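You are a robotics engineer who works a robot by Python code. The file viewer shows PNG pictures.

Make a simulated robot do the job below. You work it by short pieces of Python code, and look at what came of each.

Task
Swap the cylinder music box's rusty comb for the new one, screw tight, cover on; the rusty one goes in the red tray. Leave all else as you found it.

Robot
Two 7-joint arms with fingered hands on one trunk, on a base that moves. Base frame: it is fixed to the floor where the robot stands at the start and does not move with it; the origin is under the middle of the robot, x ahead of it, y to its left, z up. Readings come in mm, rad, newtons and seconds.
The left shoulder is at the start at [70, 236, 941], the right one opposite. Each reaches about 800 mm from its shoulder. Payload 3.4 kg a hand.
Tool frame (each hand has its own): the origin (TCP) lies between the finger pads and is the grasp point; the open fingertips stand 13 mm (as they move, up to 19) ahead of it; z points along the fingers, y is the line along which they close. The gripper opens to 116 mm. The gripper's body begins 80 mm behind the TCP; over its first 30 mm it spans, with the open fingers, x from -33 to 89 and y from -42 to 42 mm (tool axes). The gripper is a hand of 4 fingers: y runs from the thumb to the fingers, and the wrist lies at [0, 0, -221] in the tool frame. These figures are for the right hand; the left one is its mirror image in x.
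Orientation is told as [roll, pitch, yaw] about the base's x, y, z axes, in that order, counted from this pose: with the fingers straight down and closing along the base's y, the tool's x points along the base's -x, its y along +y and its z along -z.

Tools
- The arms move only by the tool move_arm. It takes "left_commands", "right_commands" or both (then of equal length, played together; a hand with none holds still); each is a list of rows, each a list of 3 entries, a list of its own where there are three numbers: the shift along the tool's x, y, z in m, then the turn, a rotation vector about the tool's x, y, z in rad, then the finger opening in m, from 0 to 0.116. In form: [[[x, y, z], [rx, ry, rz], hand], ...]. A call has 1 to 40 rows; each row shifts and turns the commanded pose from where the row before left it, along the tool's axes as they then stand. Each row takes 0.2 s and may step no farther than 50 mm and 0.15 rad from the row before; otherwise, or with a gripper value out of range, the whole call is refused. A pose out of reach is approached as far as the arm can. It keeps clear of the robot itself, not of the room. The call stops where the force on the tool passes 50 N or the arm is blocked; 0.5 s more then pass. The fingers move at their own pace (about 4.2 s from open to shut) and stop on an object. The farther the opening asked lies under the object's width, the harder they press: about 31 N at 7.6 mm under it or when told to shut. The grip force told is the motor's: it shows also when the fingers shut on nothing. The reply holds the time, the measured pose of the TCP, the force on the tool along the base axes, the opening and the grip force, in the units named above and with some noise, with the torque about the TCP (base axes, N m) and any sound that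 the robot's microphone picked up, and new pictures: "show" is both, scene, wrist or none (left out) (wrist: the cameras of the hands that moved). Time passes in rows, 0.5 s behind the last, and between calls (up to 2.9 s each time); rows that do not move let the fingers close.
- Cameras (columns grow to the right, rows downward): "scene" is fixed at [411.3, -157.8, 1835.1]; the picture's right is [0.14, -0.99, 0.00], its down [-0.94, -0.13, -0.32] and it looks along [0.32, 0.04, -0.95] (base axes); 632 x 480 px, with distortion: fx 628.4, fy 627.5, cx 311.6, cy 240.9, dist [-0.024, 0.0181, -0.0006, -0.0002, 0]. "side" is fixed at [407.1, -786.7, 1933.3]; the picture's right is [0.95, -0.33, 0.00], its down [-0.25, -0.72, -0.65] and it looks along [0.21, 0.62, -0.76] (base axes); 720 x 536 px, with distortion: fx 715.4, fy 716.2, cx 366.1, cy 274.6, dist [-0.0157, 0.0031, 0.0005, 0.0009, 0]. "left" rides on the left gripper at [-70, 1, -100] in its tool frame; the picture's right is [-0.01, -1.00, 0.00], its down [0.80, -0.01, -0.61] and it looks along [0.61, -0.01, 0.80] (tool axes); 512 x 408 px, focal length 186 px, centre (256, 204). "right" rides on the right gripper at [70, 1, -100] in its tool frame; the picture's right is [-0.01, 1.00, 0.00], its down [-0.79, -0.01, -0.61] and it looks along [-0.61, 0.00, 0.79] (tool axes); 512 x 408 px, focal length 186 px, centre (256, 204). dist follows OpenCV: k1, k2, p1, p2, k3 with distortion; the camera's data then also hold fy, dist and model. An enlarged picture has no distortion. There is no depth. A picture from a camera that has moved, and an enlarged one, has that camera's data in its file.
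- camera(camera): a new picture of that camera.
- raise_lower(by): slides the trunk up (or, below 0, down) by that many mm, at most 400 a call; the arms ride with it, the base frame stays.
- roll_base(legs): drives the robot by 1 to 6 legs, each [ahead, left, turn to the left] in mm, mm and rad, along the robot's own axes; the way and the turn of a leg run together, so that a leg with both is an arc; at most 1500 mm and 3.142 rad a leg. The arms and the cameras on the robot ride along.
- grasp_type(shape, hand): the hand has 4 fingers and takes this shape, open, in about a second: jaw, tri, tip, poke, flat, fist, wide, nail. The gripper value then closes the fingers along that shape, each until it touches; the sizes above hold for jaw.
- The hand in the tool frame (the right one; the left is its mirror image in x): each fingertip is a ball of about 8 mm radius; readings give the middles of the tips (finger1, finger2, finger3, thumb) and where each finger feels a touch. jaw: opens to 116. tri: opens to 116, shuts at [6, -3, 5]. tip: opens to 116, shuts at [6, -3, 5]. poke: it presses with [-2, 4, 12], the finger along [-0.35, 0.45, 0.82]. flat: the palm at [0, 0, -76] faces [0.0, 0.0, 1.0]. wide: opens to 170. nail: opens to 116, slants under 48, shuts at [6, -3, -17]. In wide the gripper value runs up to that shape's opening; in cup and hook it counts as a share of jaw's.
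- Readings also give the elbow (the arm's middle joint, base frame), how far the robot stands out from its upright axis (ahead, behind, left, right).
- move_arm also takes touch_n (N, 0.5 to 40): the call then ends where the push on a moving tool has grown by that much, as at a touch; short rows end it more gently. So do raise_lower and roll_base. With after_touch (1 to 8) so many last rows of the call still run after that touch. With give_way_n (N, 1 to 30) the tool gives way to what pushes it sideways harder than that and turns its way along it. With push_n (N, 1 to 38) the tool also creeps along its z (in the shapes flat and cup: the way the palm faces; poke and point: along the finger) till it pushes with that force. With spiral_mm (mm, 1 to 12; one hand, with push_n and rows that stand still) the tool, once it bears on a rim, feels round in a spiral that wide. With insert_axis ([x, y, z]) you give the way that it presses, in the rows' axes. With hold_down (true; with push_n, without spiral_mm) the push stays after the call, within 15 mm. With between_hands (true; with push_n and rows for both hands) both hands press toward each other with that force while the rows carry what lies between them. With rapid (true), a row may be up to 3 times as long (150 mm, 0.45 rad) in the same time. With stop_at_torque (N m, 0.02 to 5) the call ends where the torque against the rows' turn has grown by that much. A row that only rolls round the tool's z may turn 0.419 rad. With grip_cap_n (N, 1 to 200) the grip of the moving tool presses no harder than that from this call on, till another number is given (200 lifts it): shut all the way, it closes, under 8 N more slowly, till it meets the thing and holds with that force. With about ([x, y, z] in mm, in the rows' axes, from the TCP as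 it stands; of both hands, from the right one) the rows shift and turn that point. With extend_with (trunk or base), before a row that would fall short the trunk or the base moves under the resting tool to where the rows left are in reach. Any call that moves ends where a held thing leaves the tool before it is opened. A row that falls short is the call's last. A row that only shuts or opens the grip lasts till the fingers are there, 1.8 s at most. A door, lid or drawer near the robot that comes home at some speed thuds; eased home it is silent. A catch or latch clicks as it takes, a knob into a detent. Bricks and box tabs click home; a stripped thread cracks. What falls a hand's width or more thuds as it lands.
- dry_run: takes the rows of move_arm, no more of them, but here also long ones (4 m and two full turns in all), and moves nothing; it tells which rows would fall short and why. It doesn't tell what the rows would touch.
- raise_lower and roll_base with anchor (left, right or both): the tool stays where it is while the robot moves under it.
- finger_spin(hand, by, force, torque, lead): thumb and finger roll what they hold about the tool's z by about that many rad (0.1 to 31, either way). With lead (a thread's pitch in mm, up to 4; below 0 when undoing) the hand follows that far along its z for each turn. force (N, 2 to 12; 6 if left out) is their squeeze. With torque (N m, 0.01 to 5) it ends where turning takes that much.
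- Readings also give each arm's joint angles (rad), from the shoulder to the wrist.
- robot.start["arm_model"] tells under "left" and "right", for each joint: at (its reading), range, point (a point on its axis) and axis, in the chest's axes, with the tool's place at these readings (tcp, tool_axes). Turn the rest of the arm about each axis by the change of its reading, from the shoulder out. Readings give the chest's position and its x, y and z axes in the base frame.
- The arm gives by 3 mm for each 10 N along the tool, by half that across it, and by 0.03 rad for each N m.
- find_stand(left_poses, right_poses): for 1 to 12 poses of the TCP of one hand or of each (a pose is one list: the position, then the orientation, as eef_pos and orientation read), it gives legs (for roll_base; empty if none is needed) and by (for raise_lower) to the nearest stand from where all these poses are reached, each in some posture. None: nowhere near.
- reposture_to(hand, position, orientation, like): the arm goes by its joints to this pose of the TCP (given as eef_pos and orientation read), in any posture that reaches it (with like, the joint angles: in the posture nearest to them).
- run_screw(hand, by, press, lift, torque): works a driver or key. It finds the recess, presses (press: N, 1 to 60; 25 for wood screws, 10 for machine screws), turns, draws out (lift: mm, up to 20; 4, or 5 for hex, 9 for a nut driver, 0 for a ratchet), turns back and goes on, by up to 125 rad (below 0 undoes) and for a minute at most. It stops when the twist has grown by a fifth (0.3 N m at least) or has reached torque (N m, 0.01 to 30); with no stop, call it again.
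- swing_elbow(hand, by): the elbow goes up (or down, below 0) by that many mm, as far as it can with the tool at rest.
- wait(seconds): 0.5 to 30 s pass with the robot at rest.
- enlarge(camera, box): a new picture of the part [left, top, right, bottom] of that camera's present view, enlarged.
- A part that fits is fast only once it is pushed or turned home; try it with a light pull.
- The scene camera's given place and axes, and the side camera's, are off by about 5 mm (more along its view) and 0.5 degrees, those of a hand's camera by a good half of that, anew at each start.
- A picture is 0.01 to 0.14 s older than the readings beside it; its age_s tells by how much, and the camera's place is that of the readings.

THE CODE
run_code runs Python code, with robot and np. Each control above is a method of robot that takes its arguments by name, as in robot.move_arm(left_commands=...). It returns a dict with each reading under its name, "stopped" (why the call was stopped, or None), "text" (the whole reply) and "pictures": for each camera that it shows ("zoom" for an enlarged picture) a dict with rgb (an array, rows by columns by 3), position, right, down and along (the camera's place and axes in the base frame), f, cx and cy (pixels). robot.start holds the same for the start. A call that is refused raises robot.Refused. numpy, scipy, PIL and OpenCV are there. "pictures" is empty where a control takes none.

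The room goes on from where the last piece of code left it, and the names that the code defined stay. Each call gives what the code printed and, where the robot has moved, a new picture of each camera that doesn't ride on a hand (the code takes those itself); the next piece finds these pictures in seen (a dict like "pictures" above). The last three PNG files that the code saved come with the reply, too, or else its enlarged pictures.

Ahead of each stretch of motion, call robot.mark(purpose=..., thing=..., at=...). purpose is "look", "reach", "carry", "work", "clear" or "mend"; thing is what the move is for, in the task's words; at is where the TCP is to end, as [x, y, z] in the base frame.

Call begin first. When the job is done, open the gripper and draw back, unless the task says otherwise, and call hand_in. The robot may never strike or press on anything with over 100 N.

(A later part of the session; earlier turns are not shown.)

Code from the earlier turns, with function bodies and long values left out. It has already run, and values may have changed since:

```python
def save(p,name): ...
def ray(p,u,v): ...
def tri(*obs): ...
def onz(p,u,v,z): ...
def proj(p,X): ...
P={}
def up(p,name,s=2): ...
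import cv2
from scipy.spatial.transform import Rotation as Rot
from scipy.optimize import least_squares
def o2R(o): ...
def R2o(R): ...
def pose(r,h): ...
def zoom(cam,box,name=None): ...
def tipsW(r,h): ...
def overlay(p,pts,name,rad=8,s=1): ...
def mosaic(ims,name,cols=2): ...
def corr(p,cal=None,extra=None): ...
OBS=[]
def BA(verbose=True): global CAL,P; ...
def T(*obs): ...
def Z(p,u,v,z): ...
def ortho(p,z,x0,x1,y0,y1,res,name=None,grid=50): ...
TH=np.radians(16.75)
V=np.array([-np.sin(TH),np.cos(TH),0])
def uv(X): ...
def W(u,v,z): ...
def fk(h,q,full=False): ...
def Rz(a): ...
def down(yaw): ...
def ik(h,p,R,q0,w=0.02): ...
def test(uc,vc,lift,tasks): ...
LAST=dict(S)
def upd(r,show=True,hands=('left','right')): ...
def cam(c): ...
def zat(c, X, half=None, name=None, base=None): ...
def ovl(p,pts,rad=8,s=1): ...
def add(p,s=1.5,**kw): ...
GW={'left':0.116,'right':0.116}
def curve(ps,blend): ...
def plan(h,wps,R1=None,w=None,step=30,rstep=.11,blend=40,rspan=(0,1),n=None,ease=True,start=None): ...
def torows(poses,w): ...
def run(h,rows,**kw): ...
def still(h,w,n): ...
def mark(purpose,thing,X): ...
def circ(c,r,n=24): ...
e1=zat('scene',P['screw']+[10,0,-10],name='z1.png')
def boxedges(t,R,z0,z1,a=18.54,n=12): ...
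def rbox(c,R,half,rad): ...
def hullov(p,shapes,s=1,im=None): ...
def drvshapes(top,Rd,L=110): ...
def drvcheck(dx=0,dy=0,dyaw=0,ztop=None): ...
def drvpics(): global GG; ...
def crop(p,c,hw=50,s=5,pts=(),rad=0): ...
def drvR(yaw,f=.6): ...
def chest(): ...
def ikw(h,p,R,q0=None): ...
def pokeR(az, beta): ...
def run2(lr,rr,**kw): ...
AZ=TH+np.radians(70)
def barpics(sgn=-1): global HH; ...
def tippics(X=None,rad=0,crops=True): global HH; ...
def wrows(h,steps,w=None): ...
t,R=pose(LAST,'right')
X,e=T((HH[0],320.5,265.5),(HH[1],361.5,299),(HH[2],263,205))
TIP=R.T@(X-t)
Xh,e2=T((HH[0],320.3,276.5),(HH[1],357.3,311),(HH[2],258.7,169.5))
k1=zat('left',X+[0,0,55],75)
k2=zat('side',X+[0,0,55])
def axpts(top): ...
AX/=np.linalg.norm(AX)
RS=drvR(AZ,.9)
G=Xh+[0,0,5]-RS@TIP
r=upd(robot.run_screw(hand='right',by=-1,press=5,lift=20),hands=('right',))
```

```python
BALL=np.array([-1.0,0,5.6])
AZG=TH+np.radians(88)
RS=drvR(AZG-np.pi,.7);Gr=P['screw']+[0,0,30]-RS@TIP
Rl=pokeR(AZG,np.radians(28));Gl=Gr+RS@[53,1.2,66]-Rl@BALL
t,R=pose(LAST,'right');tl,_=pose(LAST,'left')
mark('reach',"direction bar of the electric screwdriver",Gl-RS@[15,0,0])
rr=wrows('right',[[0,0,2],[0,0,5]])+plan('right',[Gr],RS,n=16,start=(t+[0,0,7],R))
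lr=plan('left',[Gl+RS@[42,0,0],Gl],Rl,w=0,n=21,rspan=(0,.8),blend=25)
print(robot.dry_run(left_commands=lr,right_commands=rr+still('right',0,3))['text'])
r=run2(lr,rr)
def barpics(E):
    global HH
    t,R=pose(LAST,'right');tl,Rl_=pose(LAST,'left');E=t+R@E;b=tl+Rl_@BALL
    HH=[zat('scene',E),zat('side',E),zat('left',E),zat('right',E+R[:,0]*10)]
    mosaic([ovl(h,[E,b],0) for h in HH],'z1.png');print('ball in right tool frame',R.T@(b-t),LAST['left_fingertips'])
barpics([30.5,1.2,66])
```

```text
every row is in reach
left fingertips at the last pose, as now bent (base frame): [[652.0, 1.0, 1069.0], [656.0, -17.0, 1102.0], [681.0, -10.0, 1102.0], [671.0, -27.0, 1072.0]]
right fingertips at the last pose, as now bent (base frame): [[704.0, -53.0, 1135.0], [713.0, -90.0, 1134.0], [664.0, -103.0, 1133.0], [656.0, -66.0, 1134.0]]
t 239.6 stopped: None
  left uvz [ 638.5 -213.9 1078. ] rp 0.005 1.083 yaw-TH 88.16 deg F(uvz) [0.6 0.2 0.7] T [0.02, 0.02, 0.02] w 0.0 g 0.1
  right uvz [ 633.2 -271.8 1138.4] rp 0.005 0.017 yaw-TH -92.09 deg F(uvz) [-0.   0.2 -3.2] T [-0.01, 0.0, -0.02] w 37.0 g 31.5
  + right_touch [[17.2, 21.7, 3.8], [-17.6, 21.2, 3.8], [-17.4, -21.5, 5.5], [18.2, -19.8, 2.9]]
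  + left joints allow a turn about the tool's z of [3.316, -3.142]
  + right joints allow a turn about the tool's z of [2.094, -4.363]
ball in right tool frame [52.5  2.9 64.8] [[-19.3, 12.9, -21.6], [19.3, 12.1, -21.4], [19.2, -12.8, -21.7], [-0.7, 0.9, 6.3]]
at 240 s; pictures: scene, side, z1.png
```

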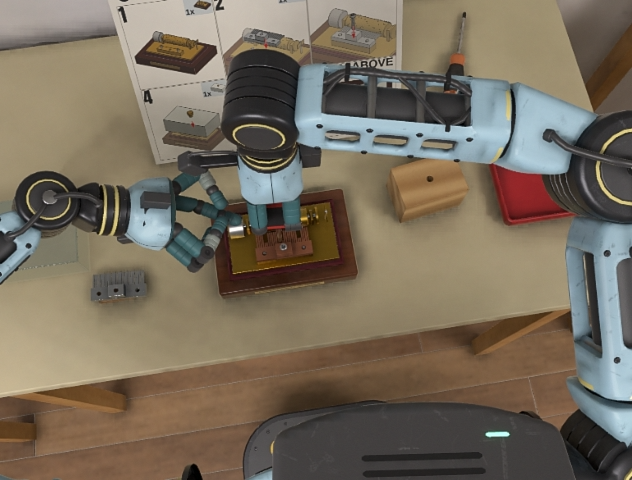

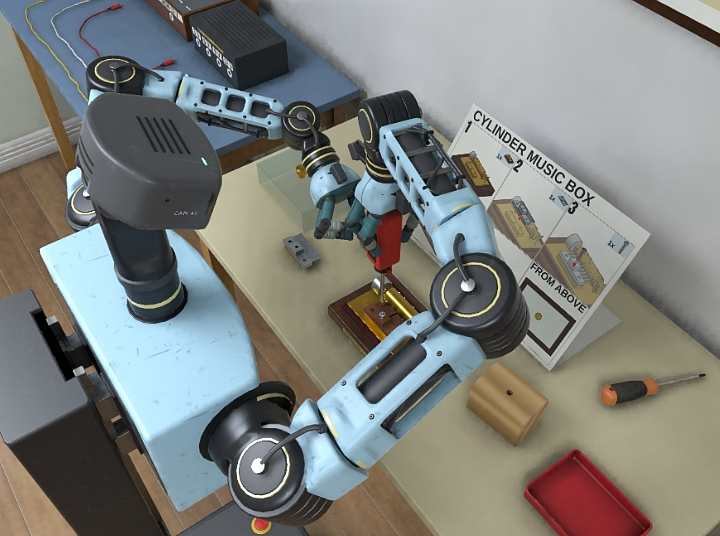

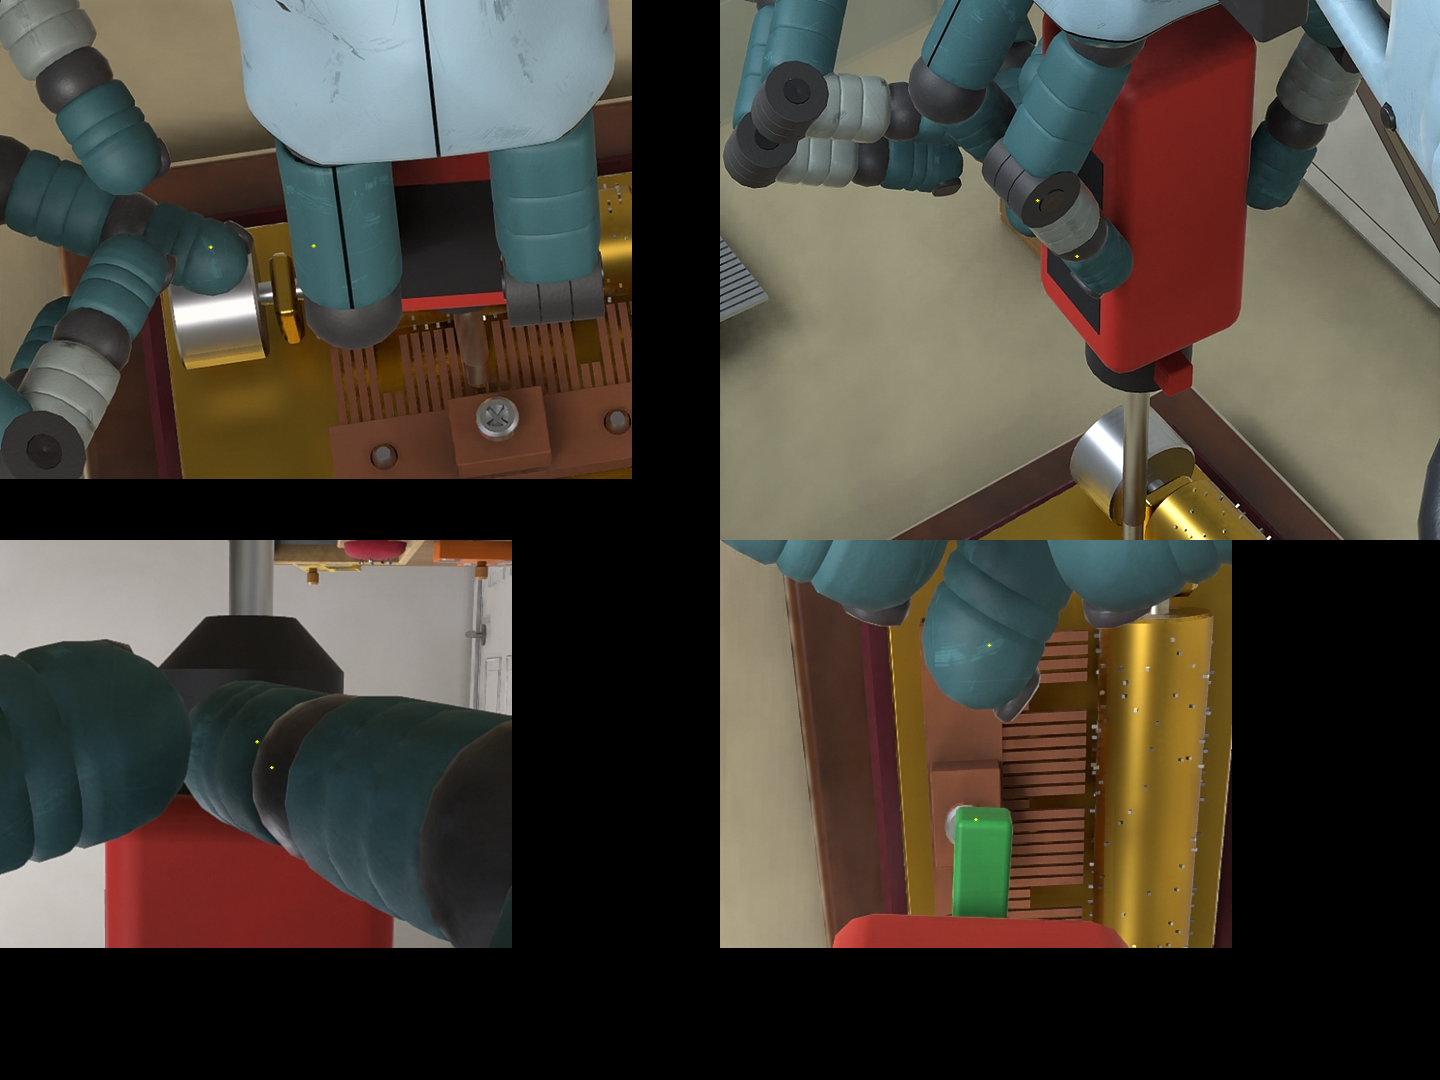

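```python
t,R=pose(LAST,'right');tl,Rl_=pose(LAST,'left')
mark('work',"direction bar of the electric screwdriver",tl+R@[-26,0,0])
d=Rl_.T@R@np.array([-1,0,0.03])
r=run('left',[[(d*s/1000).tolist(),[0,0,0],0] for s in(4,4,4,3,2.5,2,2,2,1.5,1)],touch_n=8)
t,R=pose(LAST,'right')
j1=zat('right',t+R@[20,0,80]);j2=zat('side',t+R@[0,0,100])
mosaic([ovl(h,[t+R@TIP],0) for h in(j1,j2)],'z1.png')
```

```text
t 242.0 stopped: None
  left uvz [ 636.9 -239.9 1076.1] rp 0.005 1.083 yaw-TH 88.27 deg F(uvz) [1.4 3.5 0. ] T [0.05, -0.03, 0.05] w 0.0 g 0.0
  + left_touch [None, None, None, [6.7, -1.0, 12.6]]
  + right_touch [[17.0, 22.1, 4.8], [-17.4, 21.2, 4.5], [-16.9, -21.1, 4.9], [18.7, -19.4, 3.9]]
  + left joints allow a turn about the tool's z of [3.491, -3.142]
  + heard click
at 242 s; pictures: scene, side, z1.png
```

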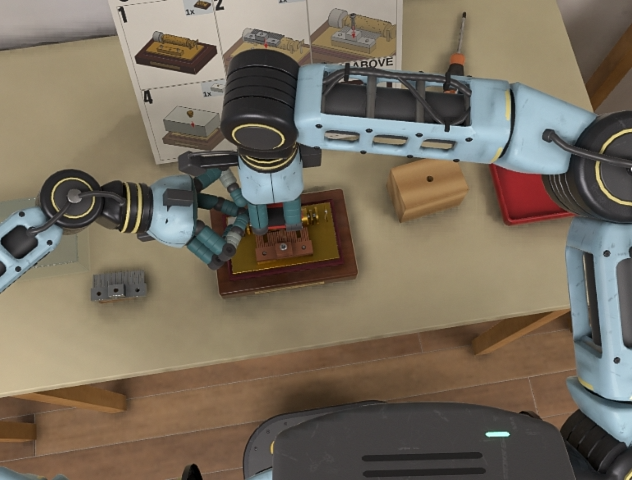

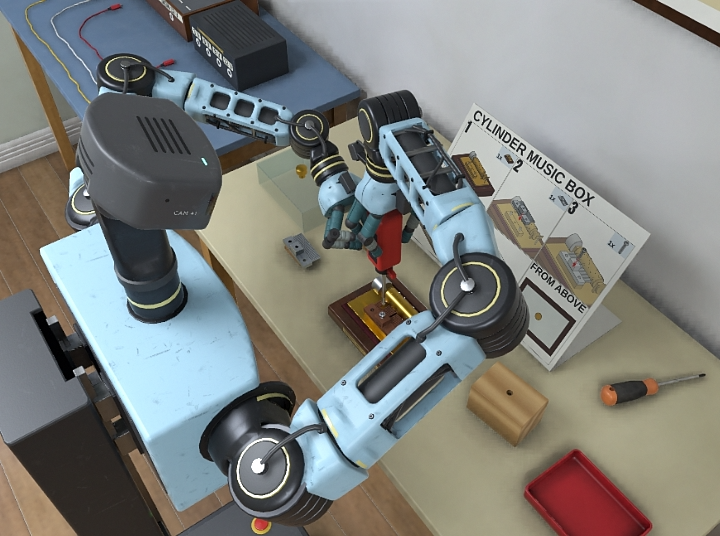

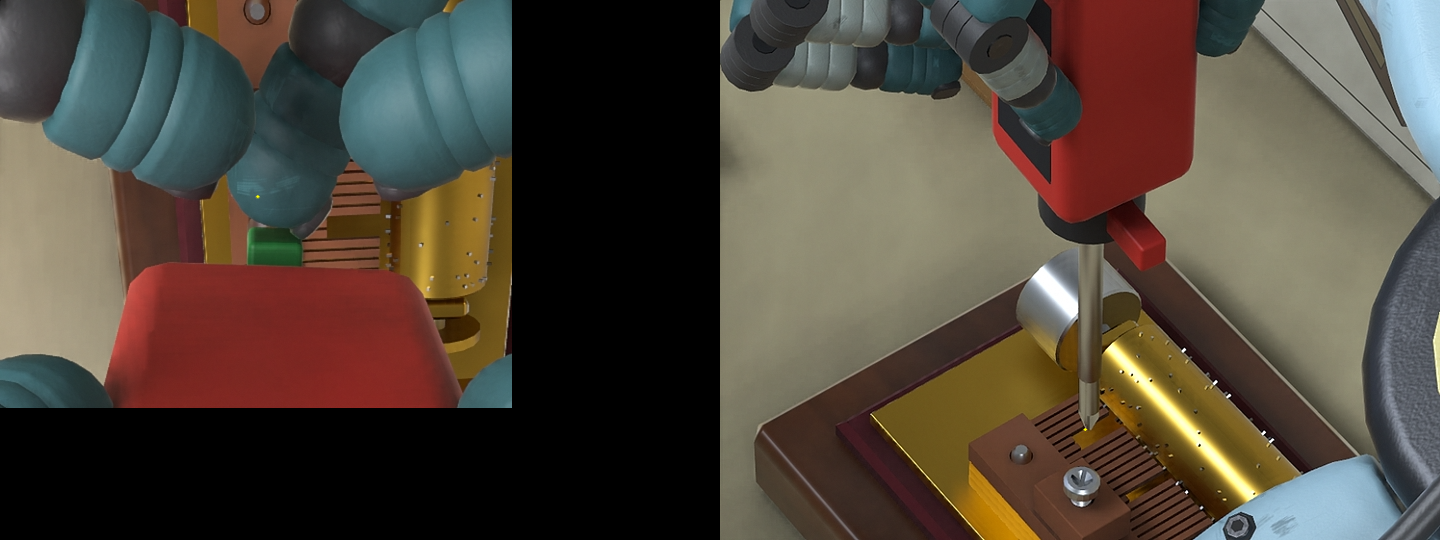

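```python
t,R=pose(LAST,'right')
PK=W(530,-600,1150);RP=drvR(TH+np.radians(8.6),.7)
print(ikw('right',PK,RP))
mark('clear','electric screwdriver',PK)
rows=plan('right',[t-V*90+[0,0,8],PK],RP,step=30,rstep=.135,blend=60,rspan=(.12,1))
print(robot.dry_run(right_commands=rows)['text'])
r=run('right',rows)
PIN=np.array([-19,0,4.6])
RL=pokeR(TH+np.pi/2,np.radians(72))
mark('reach','screw',W(634.2,-275.3,940.4)-RL@PIN)
r=upd(robot.grasp_type(shape='tip',hand='left'),hands=('left',));GW['left']=.116
G=W(634.2,-275.3,962)-RL@PIN
print(ikw('left',G,RL))
r=run('left',plan('left',[G+[0,0,45],G],RL,w=0.026,n=15,rspan=(0,.85)));print(r['left_fingertips'])
def pinchpics(X,pts=(),rad=8):
    global HH
    tp=tipsW(LAST,'left');t,R=pose(LAST,'left')
    HH=[zat('scene',X),zat('side',X),zat('left',(X+t+R@PIN)/2,60),zat('right',X)]
    mosaic([ovl(h,list(tp)+list(pts),rad) for h in HH],'z1.png');print('pinch-target uvz',uv(t+R@PIN-X))
pinchpics(Xh)
```

```text
([2.38, 1.38, -1.85, 2.28, 2.05, -1.87, -0.77], 0.0, 0.13, array([ 346.3, -818.5, 1272. ]))
every row is in reach
right fingertips at the last pose, as now bent (base frame): [[652.0, -406.0, 1143.0], [687.0, -391.0, 1142.0], [709.0, -437.0, 1140.0], [673.0, -451.0, 1142.0]]
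t 246.5 stopped: None
  right uvz [ 530.6 -603.9 1145.9] rp 0.019 0.012 yaw-TH 8.52 deg F(uvz) [ 0.4 -0.  -3.5] T [0.0, -0.01, 0.0] w 37.3 g 30.8
  + right_touch [[17.2, 21.7, 3.8], [-18.2, 21.9, 3.8], [-17.2, -21.1, 5.4], [18.6, -20.2, 4.2]]
  + right joints allow a turn about the tool's z of [3.665, -2.269]
t 247.4 stopped: None
  left uvz [ 635.6 -243.4 1075.1] rp 0.007 1.080 yaw-TH 88.27 deg F(uvz) [-0.6 -0.2 -0.5] T [0.01, 0.02, 0.02] w 113.5 g 0.0
  + right_touch [[17.4, 21.4, 4.2], [-18.1, 21.7, 3.8], [-16.4, -21.0, 4.6], [18.3, -20.0, 4.3]]
([1.87, 0.58, -2.02, 1.93, -1.31, 0.93, 1.21], 0.0, 0.55, array([ 521.8,   42.2, 1281.2]))
t 251.8 stopped: None
  left uvz [ 633.5 -289.3  972.7] rp -0.005 0.314 yaw-TH 90.16 deg F(uvz) [ 0.   0.7 -0.6] T [0.0, -0.01, 0.0] w 25.5 g 0.0
  + right_touch [[17.0, 21.8, 4.0], [-17.8, 21.5, 3.6], [-17.3, -21.7, 5.0], [18.7, -20.7, 3.9]]
  + left joints allow a turn about the tool's z of [4.189, -2.269]
[[-19.1, 20.1, 4.6], [19.4, 21.4, 5.1], [18.8, -20.9, 5.1], [-18.1, -20.5, 5.1]]
pinch-target uvz [-0.8  3.  20.3]
at 252 s; pictures: scene, side, z1.png
```

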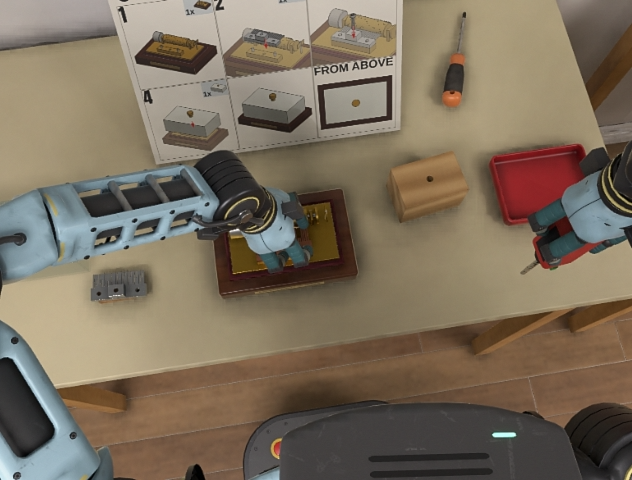

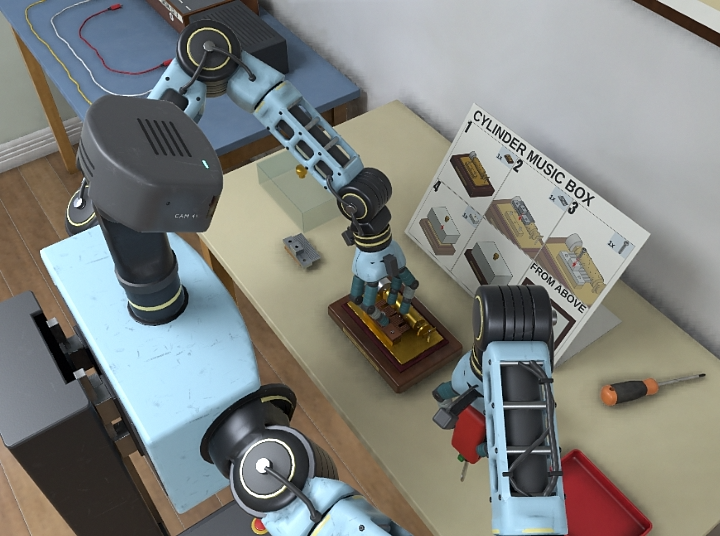

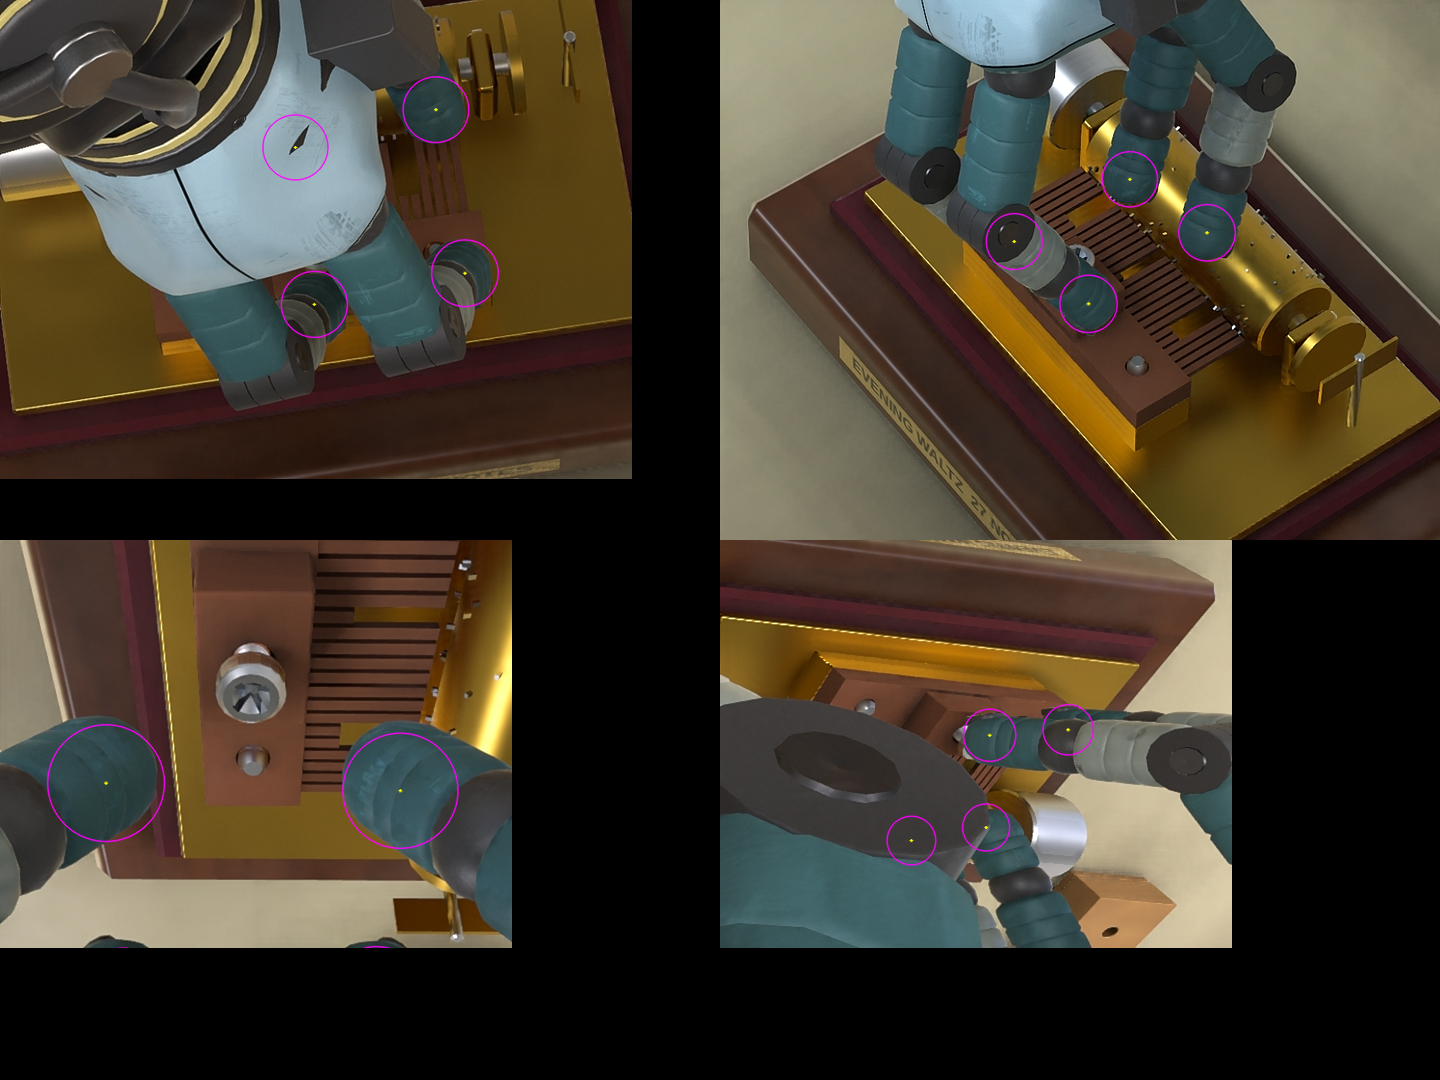

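```python
for k,a,b in(('o_FL',(146,353),(212,203)),('o_FR',(482,309),(386,393)),('o_BR',(471,229),(439,362)),('o_BL',(138,277),(265,173)),('bed_FL',(5,430),(115,174)),('o_bossFR',(359,304),(326,294)),('o_bossBR',(350,236),(374,265)),('o_bossBL',(257,249),(326,216)),('o_bossFL',(265,317),(277,244))):
    P[k],e=T((e1,*a),(e2,*b));print(k,uv(P[k]),e)
P['gov'],e=T((e1,559,55),(HH[1],639.5,356));print(uv(P['gov']),e)
t,R=pose(LAST,'left');print('pinch px',proj(corr(HH[2]),t+R@PIN))
wl=cam('left')
def feats(names,base=None,c='left',hw=30,s=5,name='z1.png',cols=4):
    global FZ
    b=cam(c) if base is None else base;FZ={};ims=[]
    for n in names:
        X=P[n];q=zat(c,X,base=b);a=proj(corr(q),X);FZ[n]=(q,a)
        o=crop(q,np.clip(a,0,[511,407]),hw=hw,s=s,pts=[X]);cv2.putText(o,n,(60,2*hw*s-8),0,.5,(0,255,255));ims.append(o);print(n,a)
    mosaic(ims,name,cols)
P['head']=Xh
feats(['pinL','pinR','o_FL','o_BL','o_FR','o_BR','gov','bed_FL','head'],wl,cols=3)
```

```text
Traceback (most recent call last):
  File "code50", line 3, in <module>
    P[k],e=T((e1,*a),(e2,*b));print(k,uv(P[k]),e)
           ~^^^^^^^^^^^^^^^^^
  File "code10", line 68, in T
    def T(*obs): return tri(*[(corr(p),u,v) for p,u,v in obs])
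                               ~~~~^^^
  File "code10", line 5, in corr
    d=(CAL if cal is None else cal)[p['cam']]
                                    ~^^^^^^^
TypeError: list indices must be integers or slices, not str
at 252 s; pictures: none, as the robot has not moved
```

```python
PE2=[o[1] for o in OBS if o[0]=='screw' and o[2]==326][0];PE1=e1
for k,a,b in(('o_FL',(146,353),(212,203)),('o_FR',(482,309),(386,393)),('o_BR',(471,229),(439,362)),('o_BL',(138,277),(265,173)),('bed_FL',(5,430),(115,174)),('o_bossFR',(359,304),(326,294)),('o_bossBR',(350,236),(374,265)),('o_bossBL',(257,249),(326,216)),('o_bossFL',(265,317),(277,244))):
    P[k],er=T((PE1,*a),(PE2,*b));print(k,uv(P[k]),er)
P['gov'],er=T((PE1,559,55),(HH[1],639.5,356));print(uv(P['gov']),er)
t,R=pose(LAST,'left');print('pinch px',proj(corr(HH[2]),t+R@PIN))
wl=cam('left')
def feats(names,base=None,c='left',hw=30,s=5,name='z1.png',cols=4):
    global FZ
    b=cam(c) if base is None else base;FZ={};ims=[]
    for n in names:
        X=P[n];q=zat(c,X,base=b);a=proj(corr(q),X);FZ[n]=(q,a)
        o=crop(q,np.clip(a,0,[511,407]),hw=hw,s=s,pts=[X]);cv2.putText(o,n,(60,2*hw*s-8),0,.5,(0,255,255));ims.append(o);print(n,a)
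    mosaic(ims,name,cols)
P['head']=Xh
feats(['pinL','pinR','o_FL','o_BL','o_FR','o_BR','gov','bed_FL','head'],wl,cols=3)
```

```text
o_FL [ 624.2 -231.8  920.7] [0.22, 0.22]
o_FR [ 623.4 -318.   922. ] [1.11, 1.11]
o_BR [ 643.9 -318.2  921.9] [0.07, 0.07]
o_BL [ 643.9 -232.3  921.5] [0.19, 0.19]
bed_FL [ 615.5 -192.5  900.3] [0.39, 0.39]
o_bossFR [ 625.  -286.9  934.7] [0.63, 0.63]
o_bossBR [ 642.5 -287.2  935.7] [0.35, 0.35]
o_bossBL [ 643.  -263.4  933.8] [0.09, 0.09]
o_bossFL [ 625.3 -263.1  933.1] [0.23, 0.23]
[ 682.7 -347.   935. ] [0.01, 0.01]
pinch px [252.4 244.5]
pinL [256.  203.1]
pinR [256.9 206.8]
o_FL [254.5 204.3]
o_BL [256.8 206. ]
o_FR [255.7 205.2]
o_BR [255.1 206.9]
gov [254.9 202.4]
bed_FL [ 256.5 -484.4]
head [257.  203.8]
at 252 s; pictures: z1.png
```

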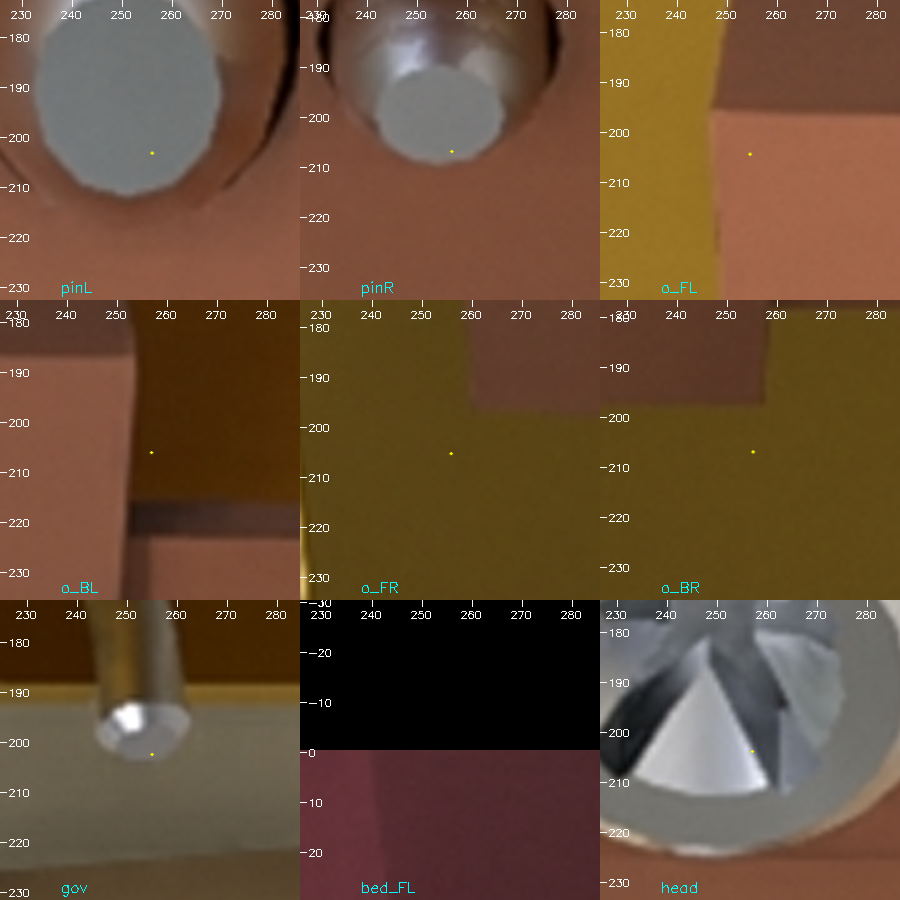

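```python
for k,(a,b) in dict(o_FL=(-10,43),o_BL=(10,43),o_FR=(-10,-43),o_BR=(10,-43)).items(): P[k]=W(634.1+a,-275.2+b,921.3)
def pnp(obs,rot=True):
    # obs: list of (X,pic,u,v); returns true-minus-read shift of the camera and small rotation (world)
    c0=corr(obs[0][1])['position']
    def f(x):
        Rr=Rot.from_rotvec(x[3:]).as_matrix()
        return np.r_[np.concatenate([(proj(corr(p),c0+Rr.T@(X-c0-x[:3]))-[u,v])/1.5 for X,p,u,v in obs]),x[3:]/.002]
    s=least_squares(f,np.zeros(6),x_scale=[1,1,1,.002,.002,.002]);print('pnp shift uvz',uv(s.x[:3]),'rot mrad',uv(s.x[3:])*1000,'res',s.fun[:-3]*1.5)
    Rr=Rot.from_rotvec(s.x[3:]).as_matrix()
    return lambda X:c0+s.x[:3]+Rr@(X-c0)
def fz(**kw): return [(P[n],FZ[n][0],u,v) for n,(u,v) in kw.items()]
fix=pnp(fz(pinL=(251.5,191.5),pinR=(254.5,199.5),o_FL=(246.5,195.5),o_BL=(253.5,186.5),o_FR=(260,196),o_BR=(258,197),gov=(253.5,198.5)))
t,R=pose(LAST,'left')
o,d=ray(corr(HH[2]),250.5,240);PIN=R.T@(o+d*((t+R@PIN-o)@d)-t);print('PIN',PIN)
pin=fix(t+R@PIN)
o,d=ray(corr(FZ['head'][0]),249.5,193.5);a,b=fix(o),fix(o+d);Xh=a+(b-a)*(942.2-a[2])/(b-a)[2]
print('pinch',uv(pin),'head',uv(Xh))
dd=Xh-[0,0,1.5]-pin;print(uv(dd))
r=run('left',wrows('left',[dd*[.5,.5,.3],dd*[.5,.5,.35],dd*[0,0,.22],dd*[0,0,.13]],w=0.02),touch_n=4);print(r['left_fingertips'])
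pinchpics(Xh)
feats(['pinL','o_FL','o_BL','gov','head'],cols=3,name='z2.png')
```

```text
pnp shift uvz [ 0.7 -1.1  0.2] rot mrad [-0.2  0.6 -2.5] res [-0.3 -2.   0.1  0.4  0.8  0.3  1.3  1.3 -1.8  0.7 -2.9  0.6  1.5 -1.3]
PIN [-19.6   0.3   4.9]
pinch [ 633.7 -273.3  962.2] head [ 633.8 -275.4  942.2]
[  0.2  -2.2 -21.5]
t 253.3 stopped: None
  left uvz [ 635.7 -290.8  950. ] rp -0.005 0.314 yaw-TH 90.16 deg F(uvz) [-0.8 -0.8 -0.7] T [0.01, 0.02, -0.01] w 20.0 g 0.0
  + right_touch [[17.3, 21.6, 3.4], [-18.3, 20.8, 3.9], [-17.2, -20.6, 5.4], [18.5, -19.9, 3.8]]
  + left joints allow a turn about the tool's z of [4.189, -2.269]
[[-19.2, 18.1, 5.0], [18.6, 17.9, 3.5], [19.1, -16.8, 4.6], [-18.2, -18.2, 4.4]]
pinch-target uvz [ 1.6  1.7 -2.9]
pinL [255.4 206.3]
o_FL [256.9 202.1]
o_BL [254.5 206.7]
gov [256.3 202.3]
head [256.  201.2]
at 253 s; pictures: scene, side, z1.png, z2.png
```

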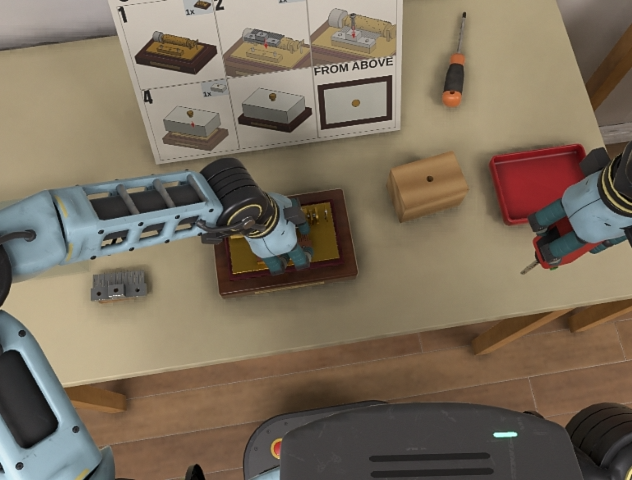

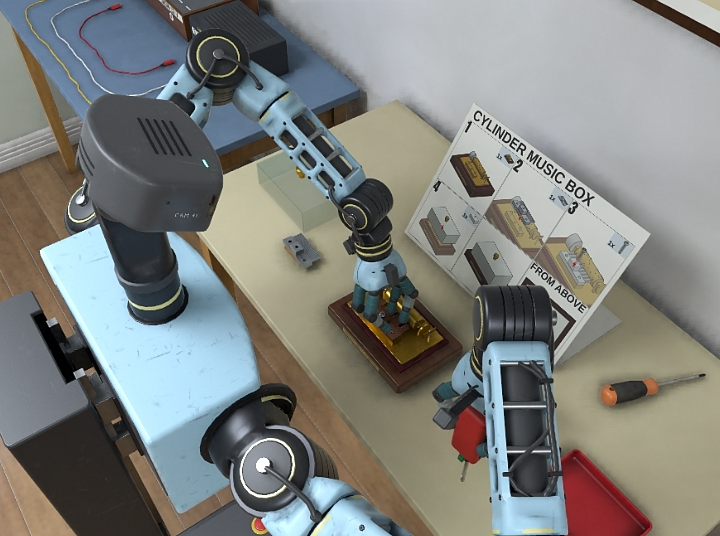

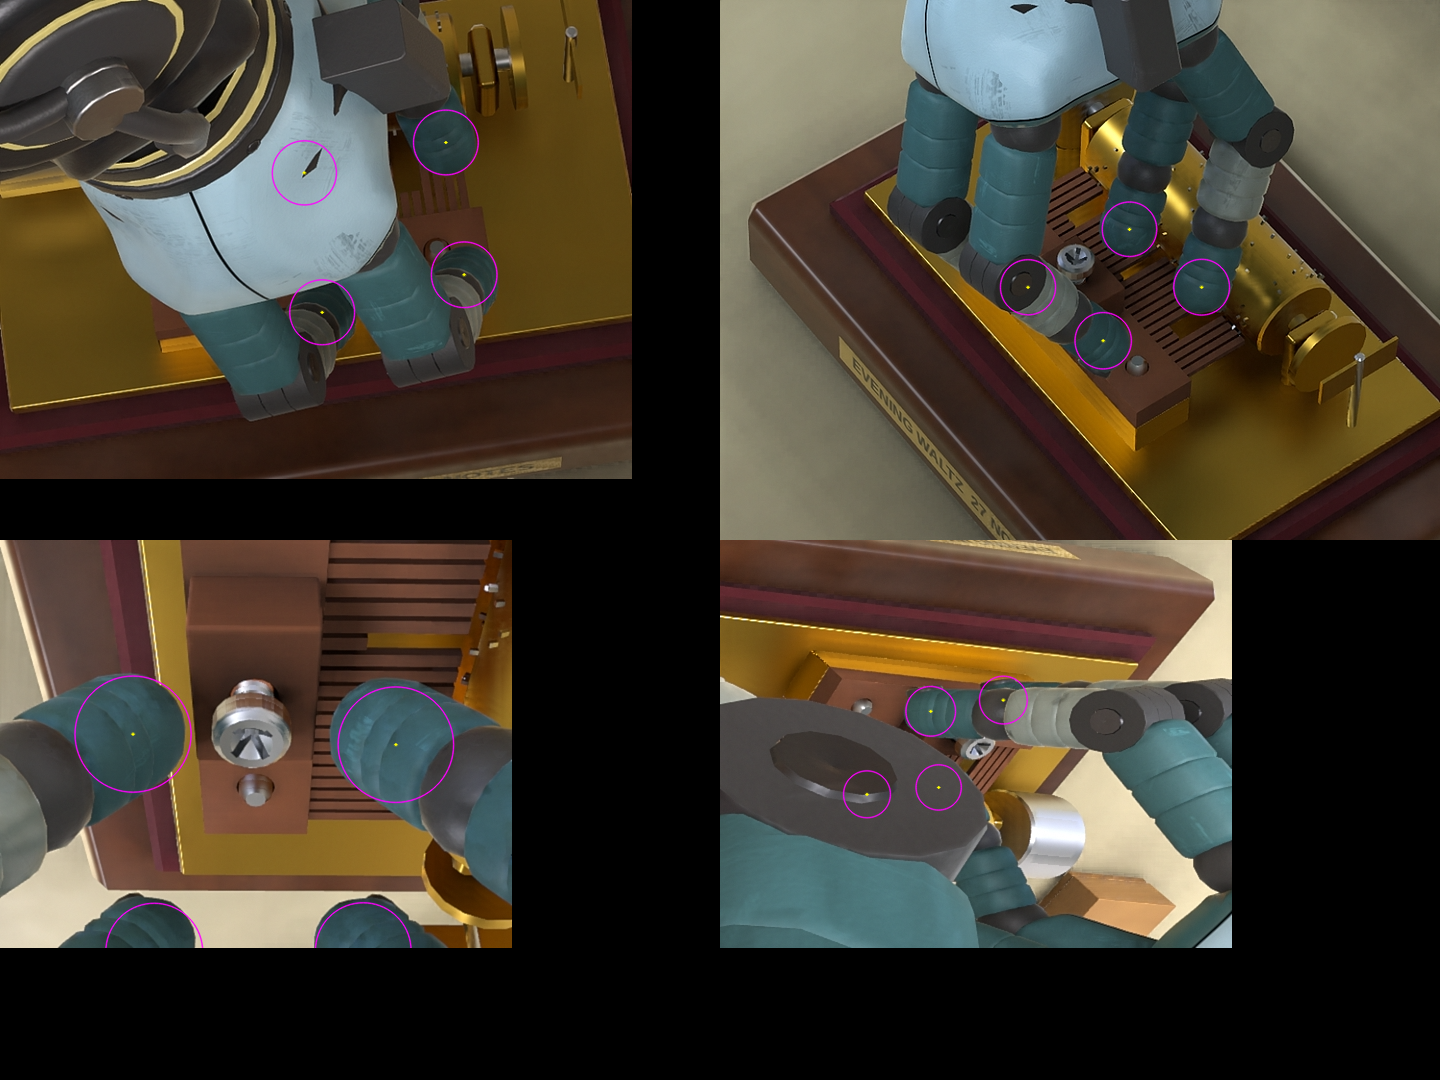

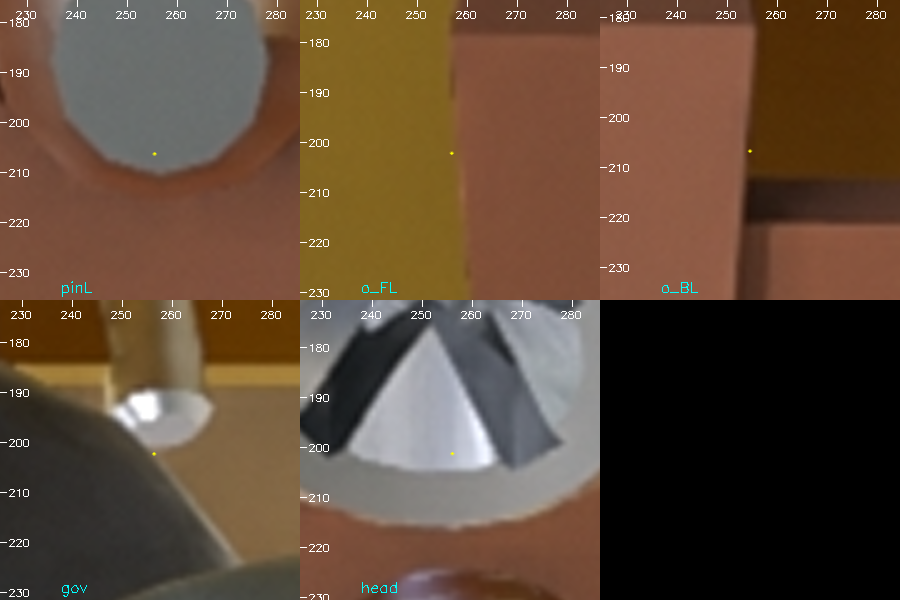

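```python
fix=pnp(fz(pinL=(257,187.5),o_FL=(256.5,178),o_BL=(255.5,181.5),gov=(257.5,196))+[(P['pinR'],HH[2],256,258.5),(P['o_FR'],HH[2],205.5,292),(P['o_BR'],HH[2],307,293)])
t,R=pose(LAST,'left');pin=fix(t+R@PIN);print(uv(pin))
dd=Xh-[0,0,1.8]-pin;print(uv(dd))
dd=np.clip(uv(dd),-1,1);dd=W(*dd)
r=run('left',wrows('left',[dd],w=0.02)+still('left',0,4),grip_cap_n=9);print(r['left_fingertips'])
pinchpics(Xh,rad=0)
```

```text
pnp shift uvz [ 0.1 -1.3  0.7] rot mrad [ 0.2  0.9 -1.4] res [-0.4 -1.5  0.4  0.2  1.2  1.1  1.7 -1.8 -0.6  0.8 -2.7  1.1 -2.   0.6]
[ 635.2 -275.   940. ]
[-1.4 -0.4  0.4]
t 255.3 stopped: None
  left uvz [ 633.5 -292.6  952.2] rp -0.005 0.314 yaw-TH 90.16 deg F(uvz) [-0.1 -0.3  1.4] T [0.02, -0.01, 0.02] w 5.0 g 8.9
  + left_mean force [-0.54, -0.44, 0.82]
  + left_touch [[-18.5, 3.8, 4.8], None, None, [-18.5, -6.6, 5.6]]
  + right_mean force [0.41, 0.29, -3.06]
  + right_touch [[16.9, 22.1, 4.4], [-18.2, 21.5, 4.2], [-16.9, -21.2, 4.7], [19.4, -20.1, 4.2]]
  + left joints allow a turn about the tool's z of [4.189, -2.269]
[[-18.8, 9.1, 5.1], [18.7, 5.2, 3.1], [18.9, -5.5, 3.9], [-18.4, -12.3, 3.8]]
pinch-target uvz [-0.6 -0.  -0.7]
at 255 s; pictures: scene, side, z1.png
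```

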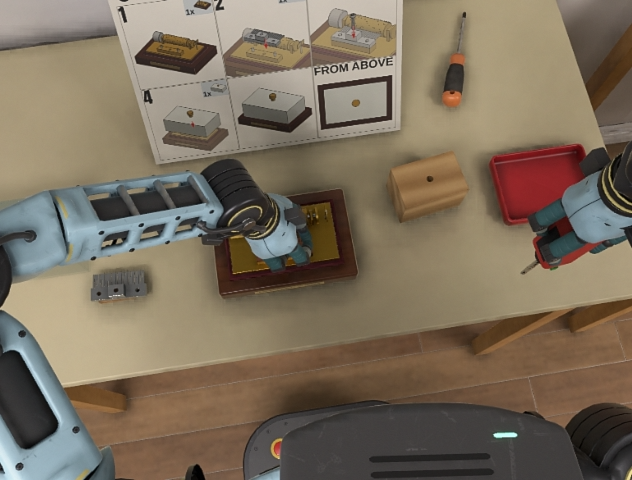

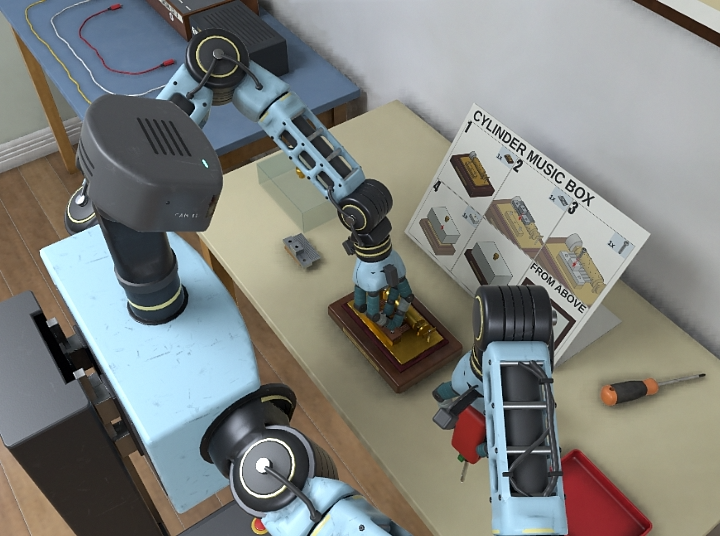

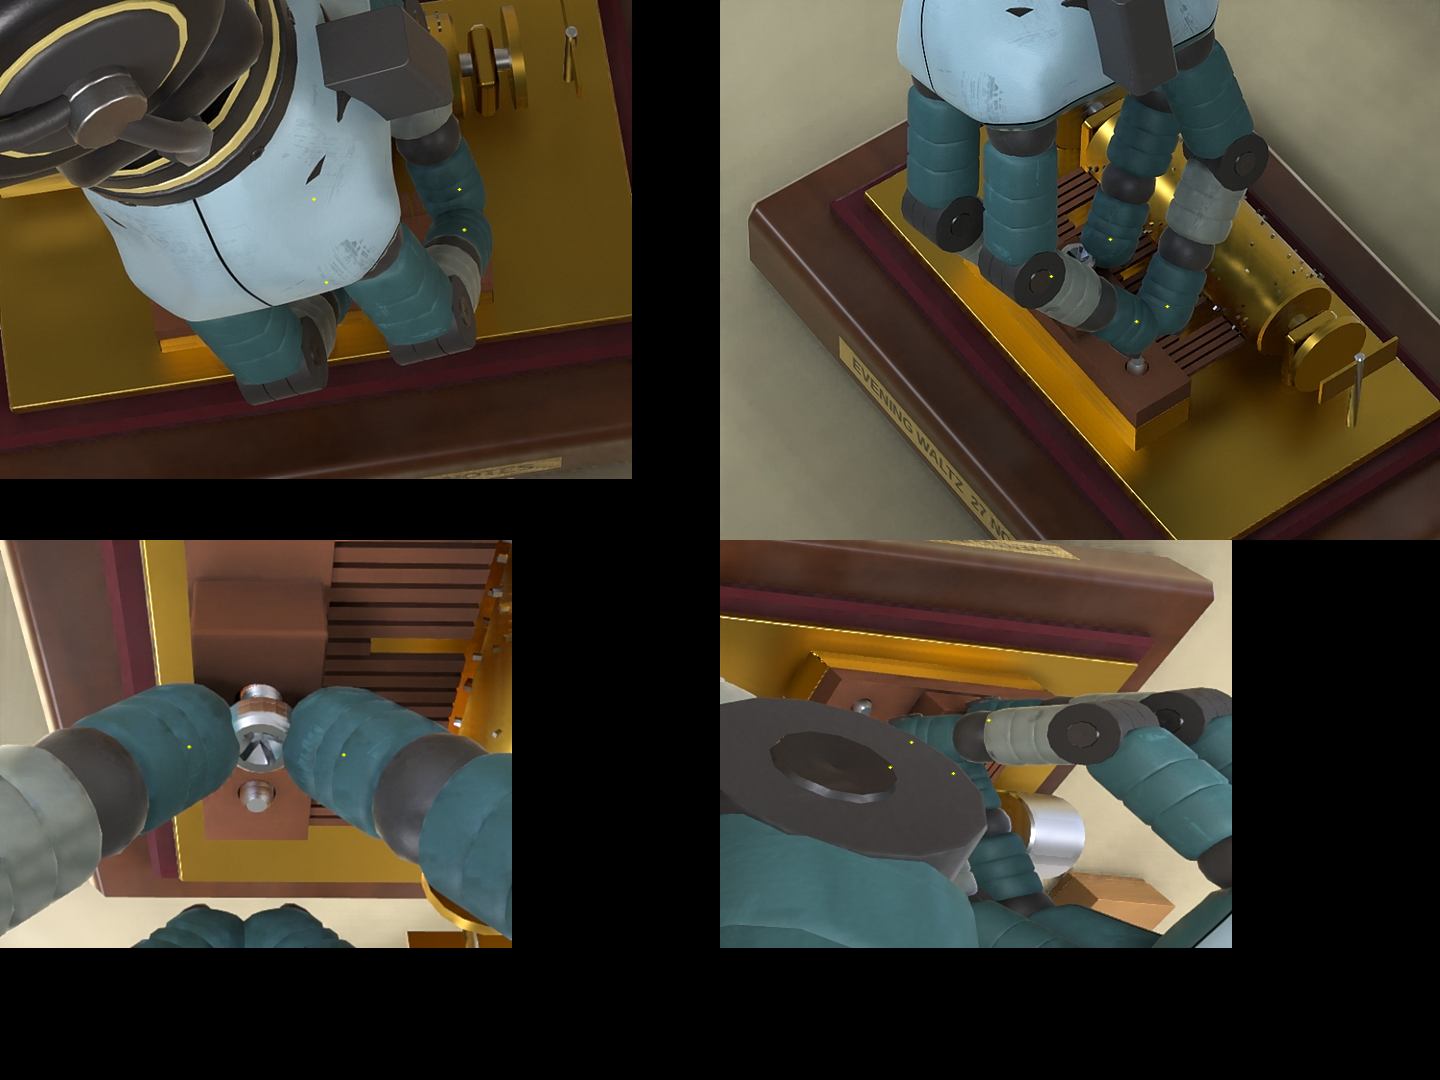

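```python
mark('carry','screw',P['n_mid']+[0,0,8]-RL@PIN)
r=run('left',wrows('left',[[0,0,d] for d in(1.5,3,4,5,5,5,5,4,2.5)]));print(r['left_fingertips'])
t,R=pose(LAST,'left');pinchpics(t+R@PIN-[0,0,15],rad=0)
```

```text
t 257.5 stopped: None
  left uvz [ 633.6 -292.7  986.7] rp -0.005 0.314 yaw-TH 90.16 deg F(uvz) [ 0.3 -0.5  0.2] T [0.0, -0.01, 0.01] w 4.9 g 9.0
  + left_touch [[-18.4, 3.4, 5.3], None, None, [-19.2, -6.7, 5.7]]
  + right_touch [[17.1, 22.3, 4.7], [-18.4, 21.0, 3.9], [-18.0, -21.6, 4.3], [20.3, -20.7, 4.2]]
  + left joints allow a turn about the tool's z of [4.189, -2.269]
[[-18.8, 9.1, 5.1], [18.7, 5.2, 3.1], [18.9, -5.5, 3.9], [-18.4, -12.3, 3.8]]
pinch-target uvz [ 0.  0. 15.]
at 258 s; pictures: scene, side, z1.png
```

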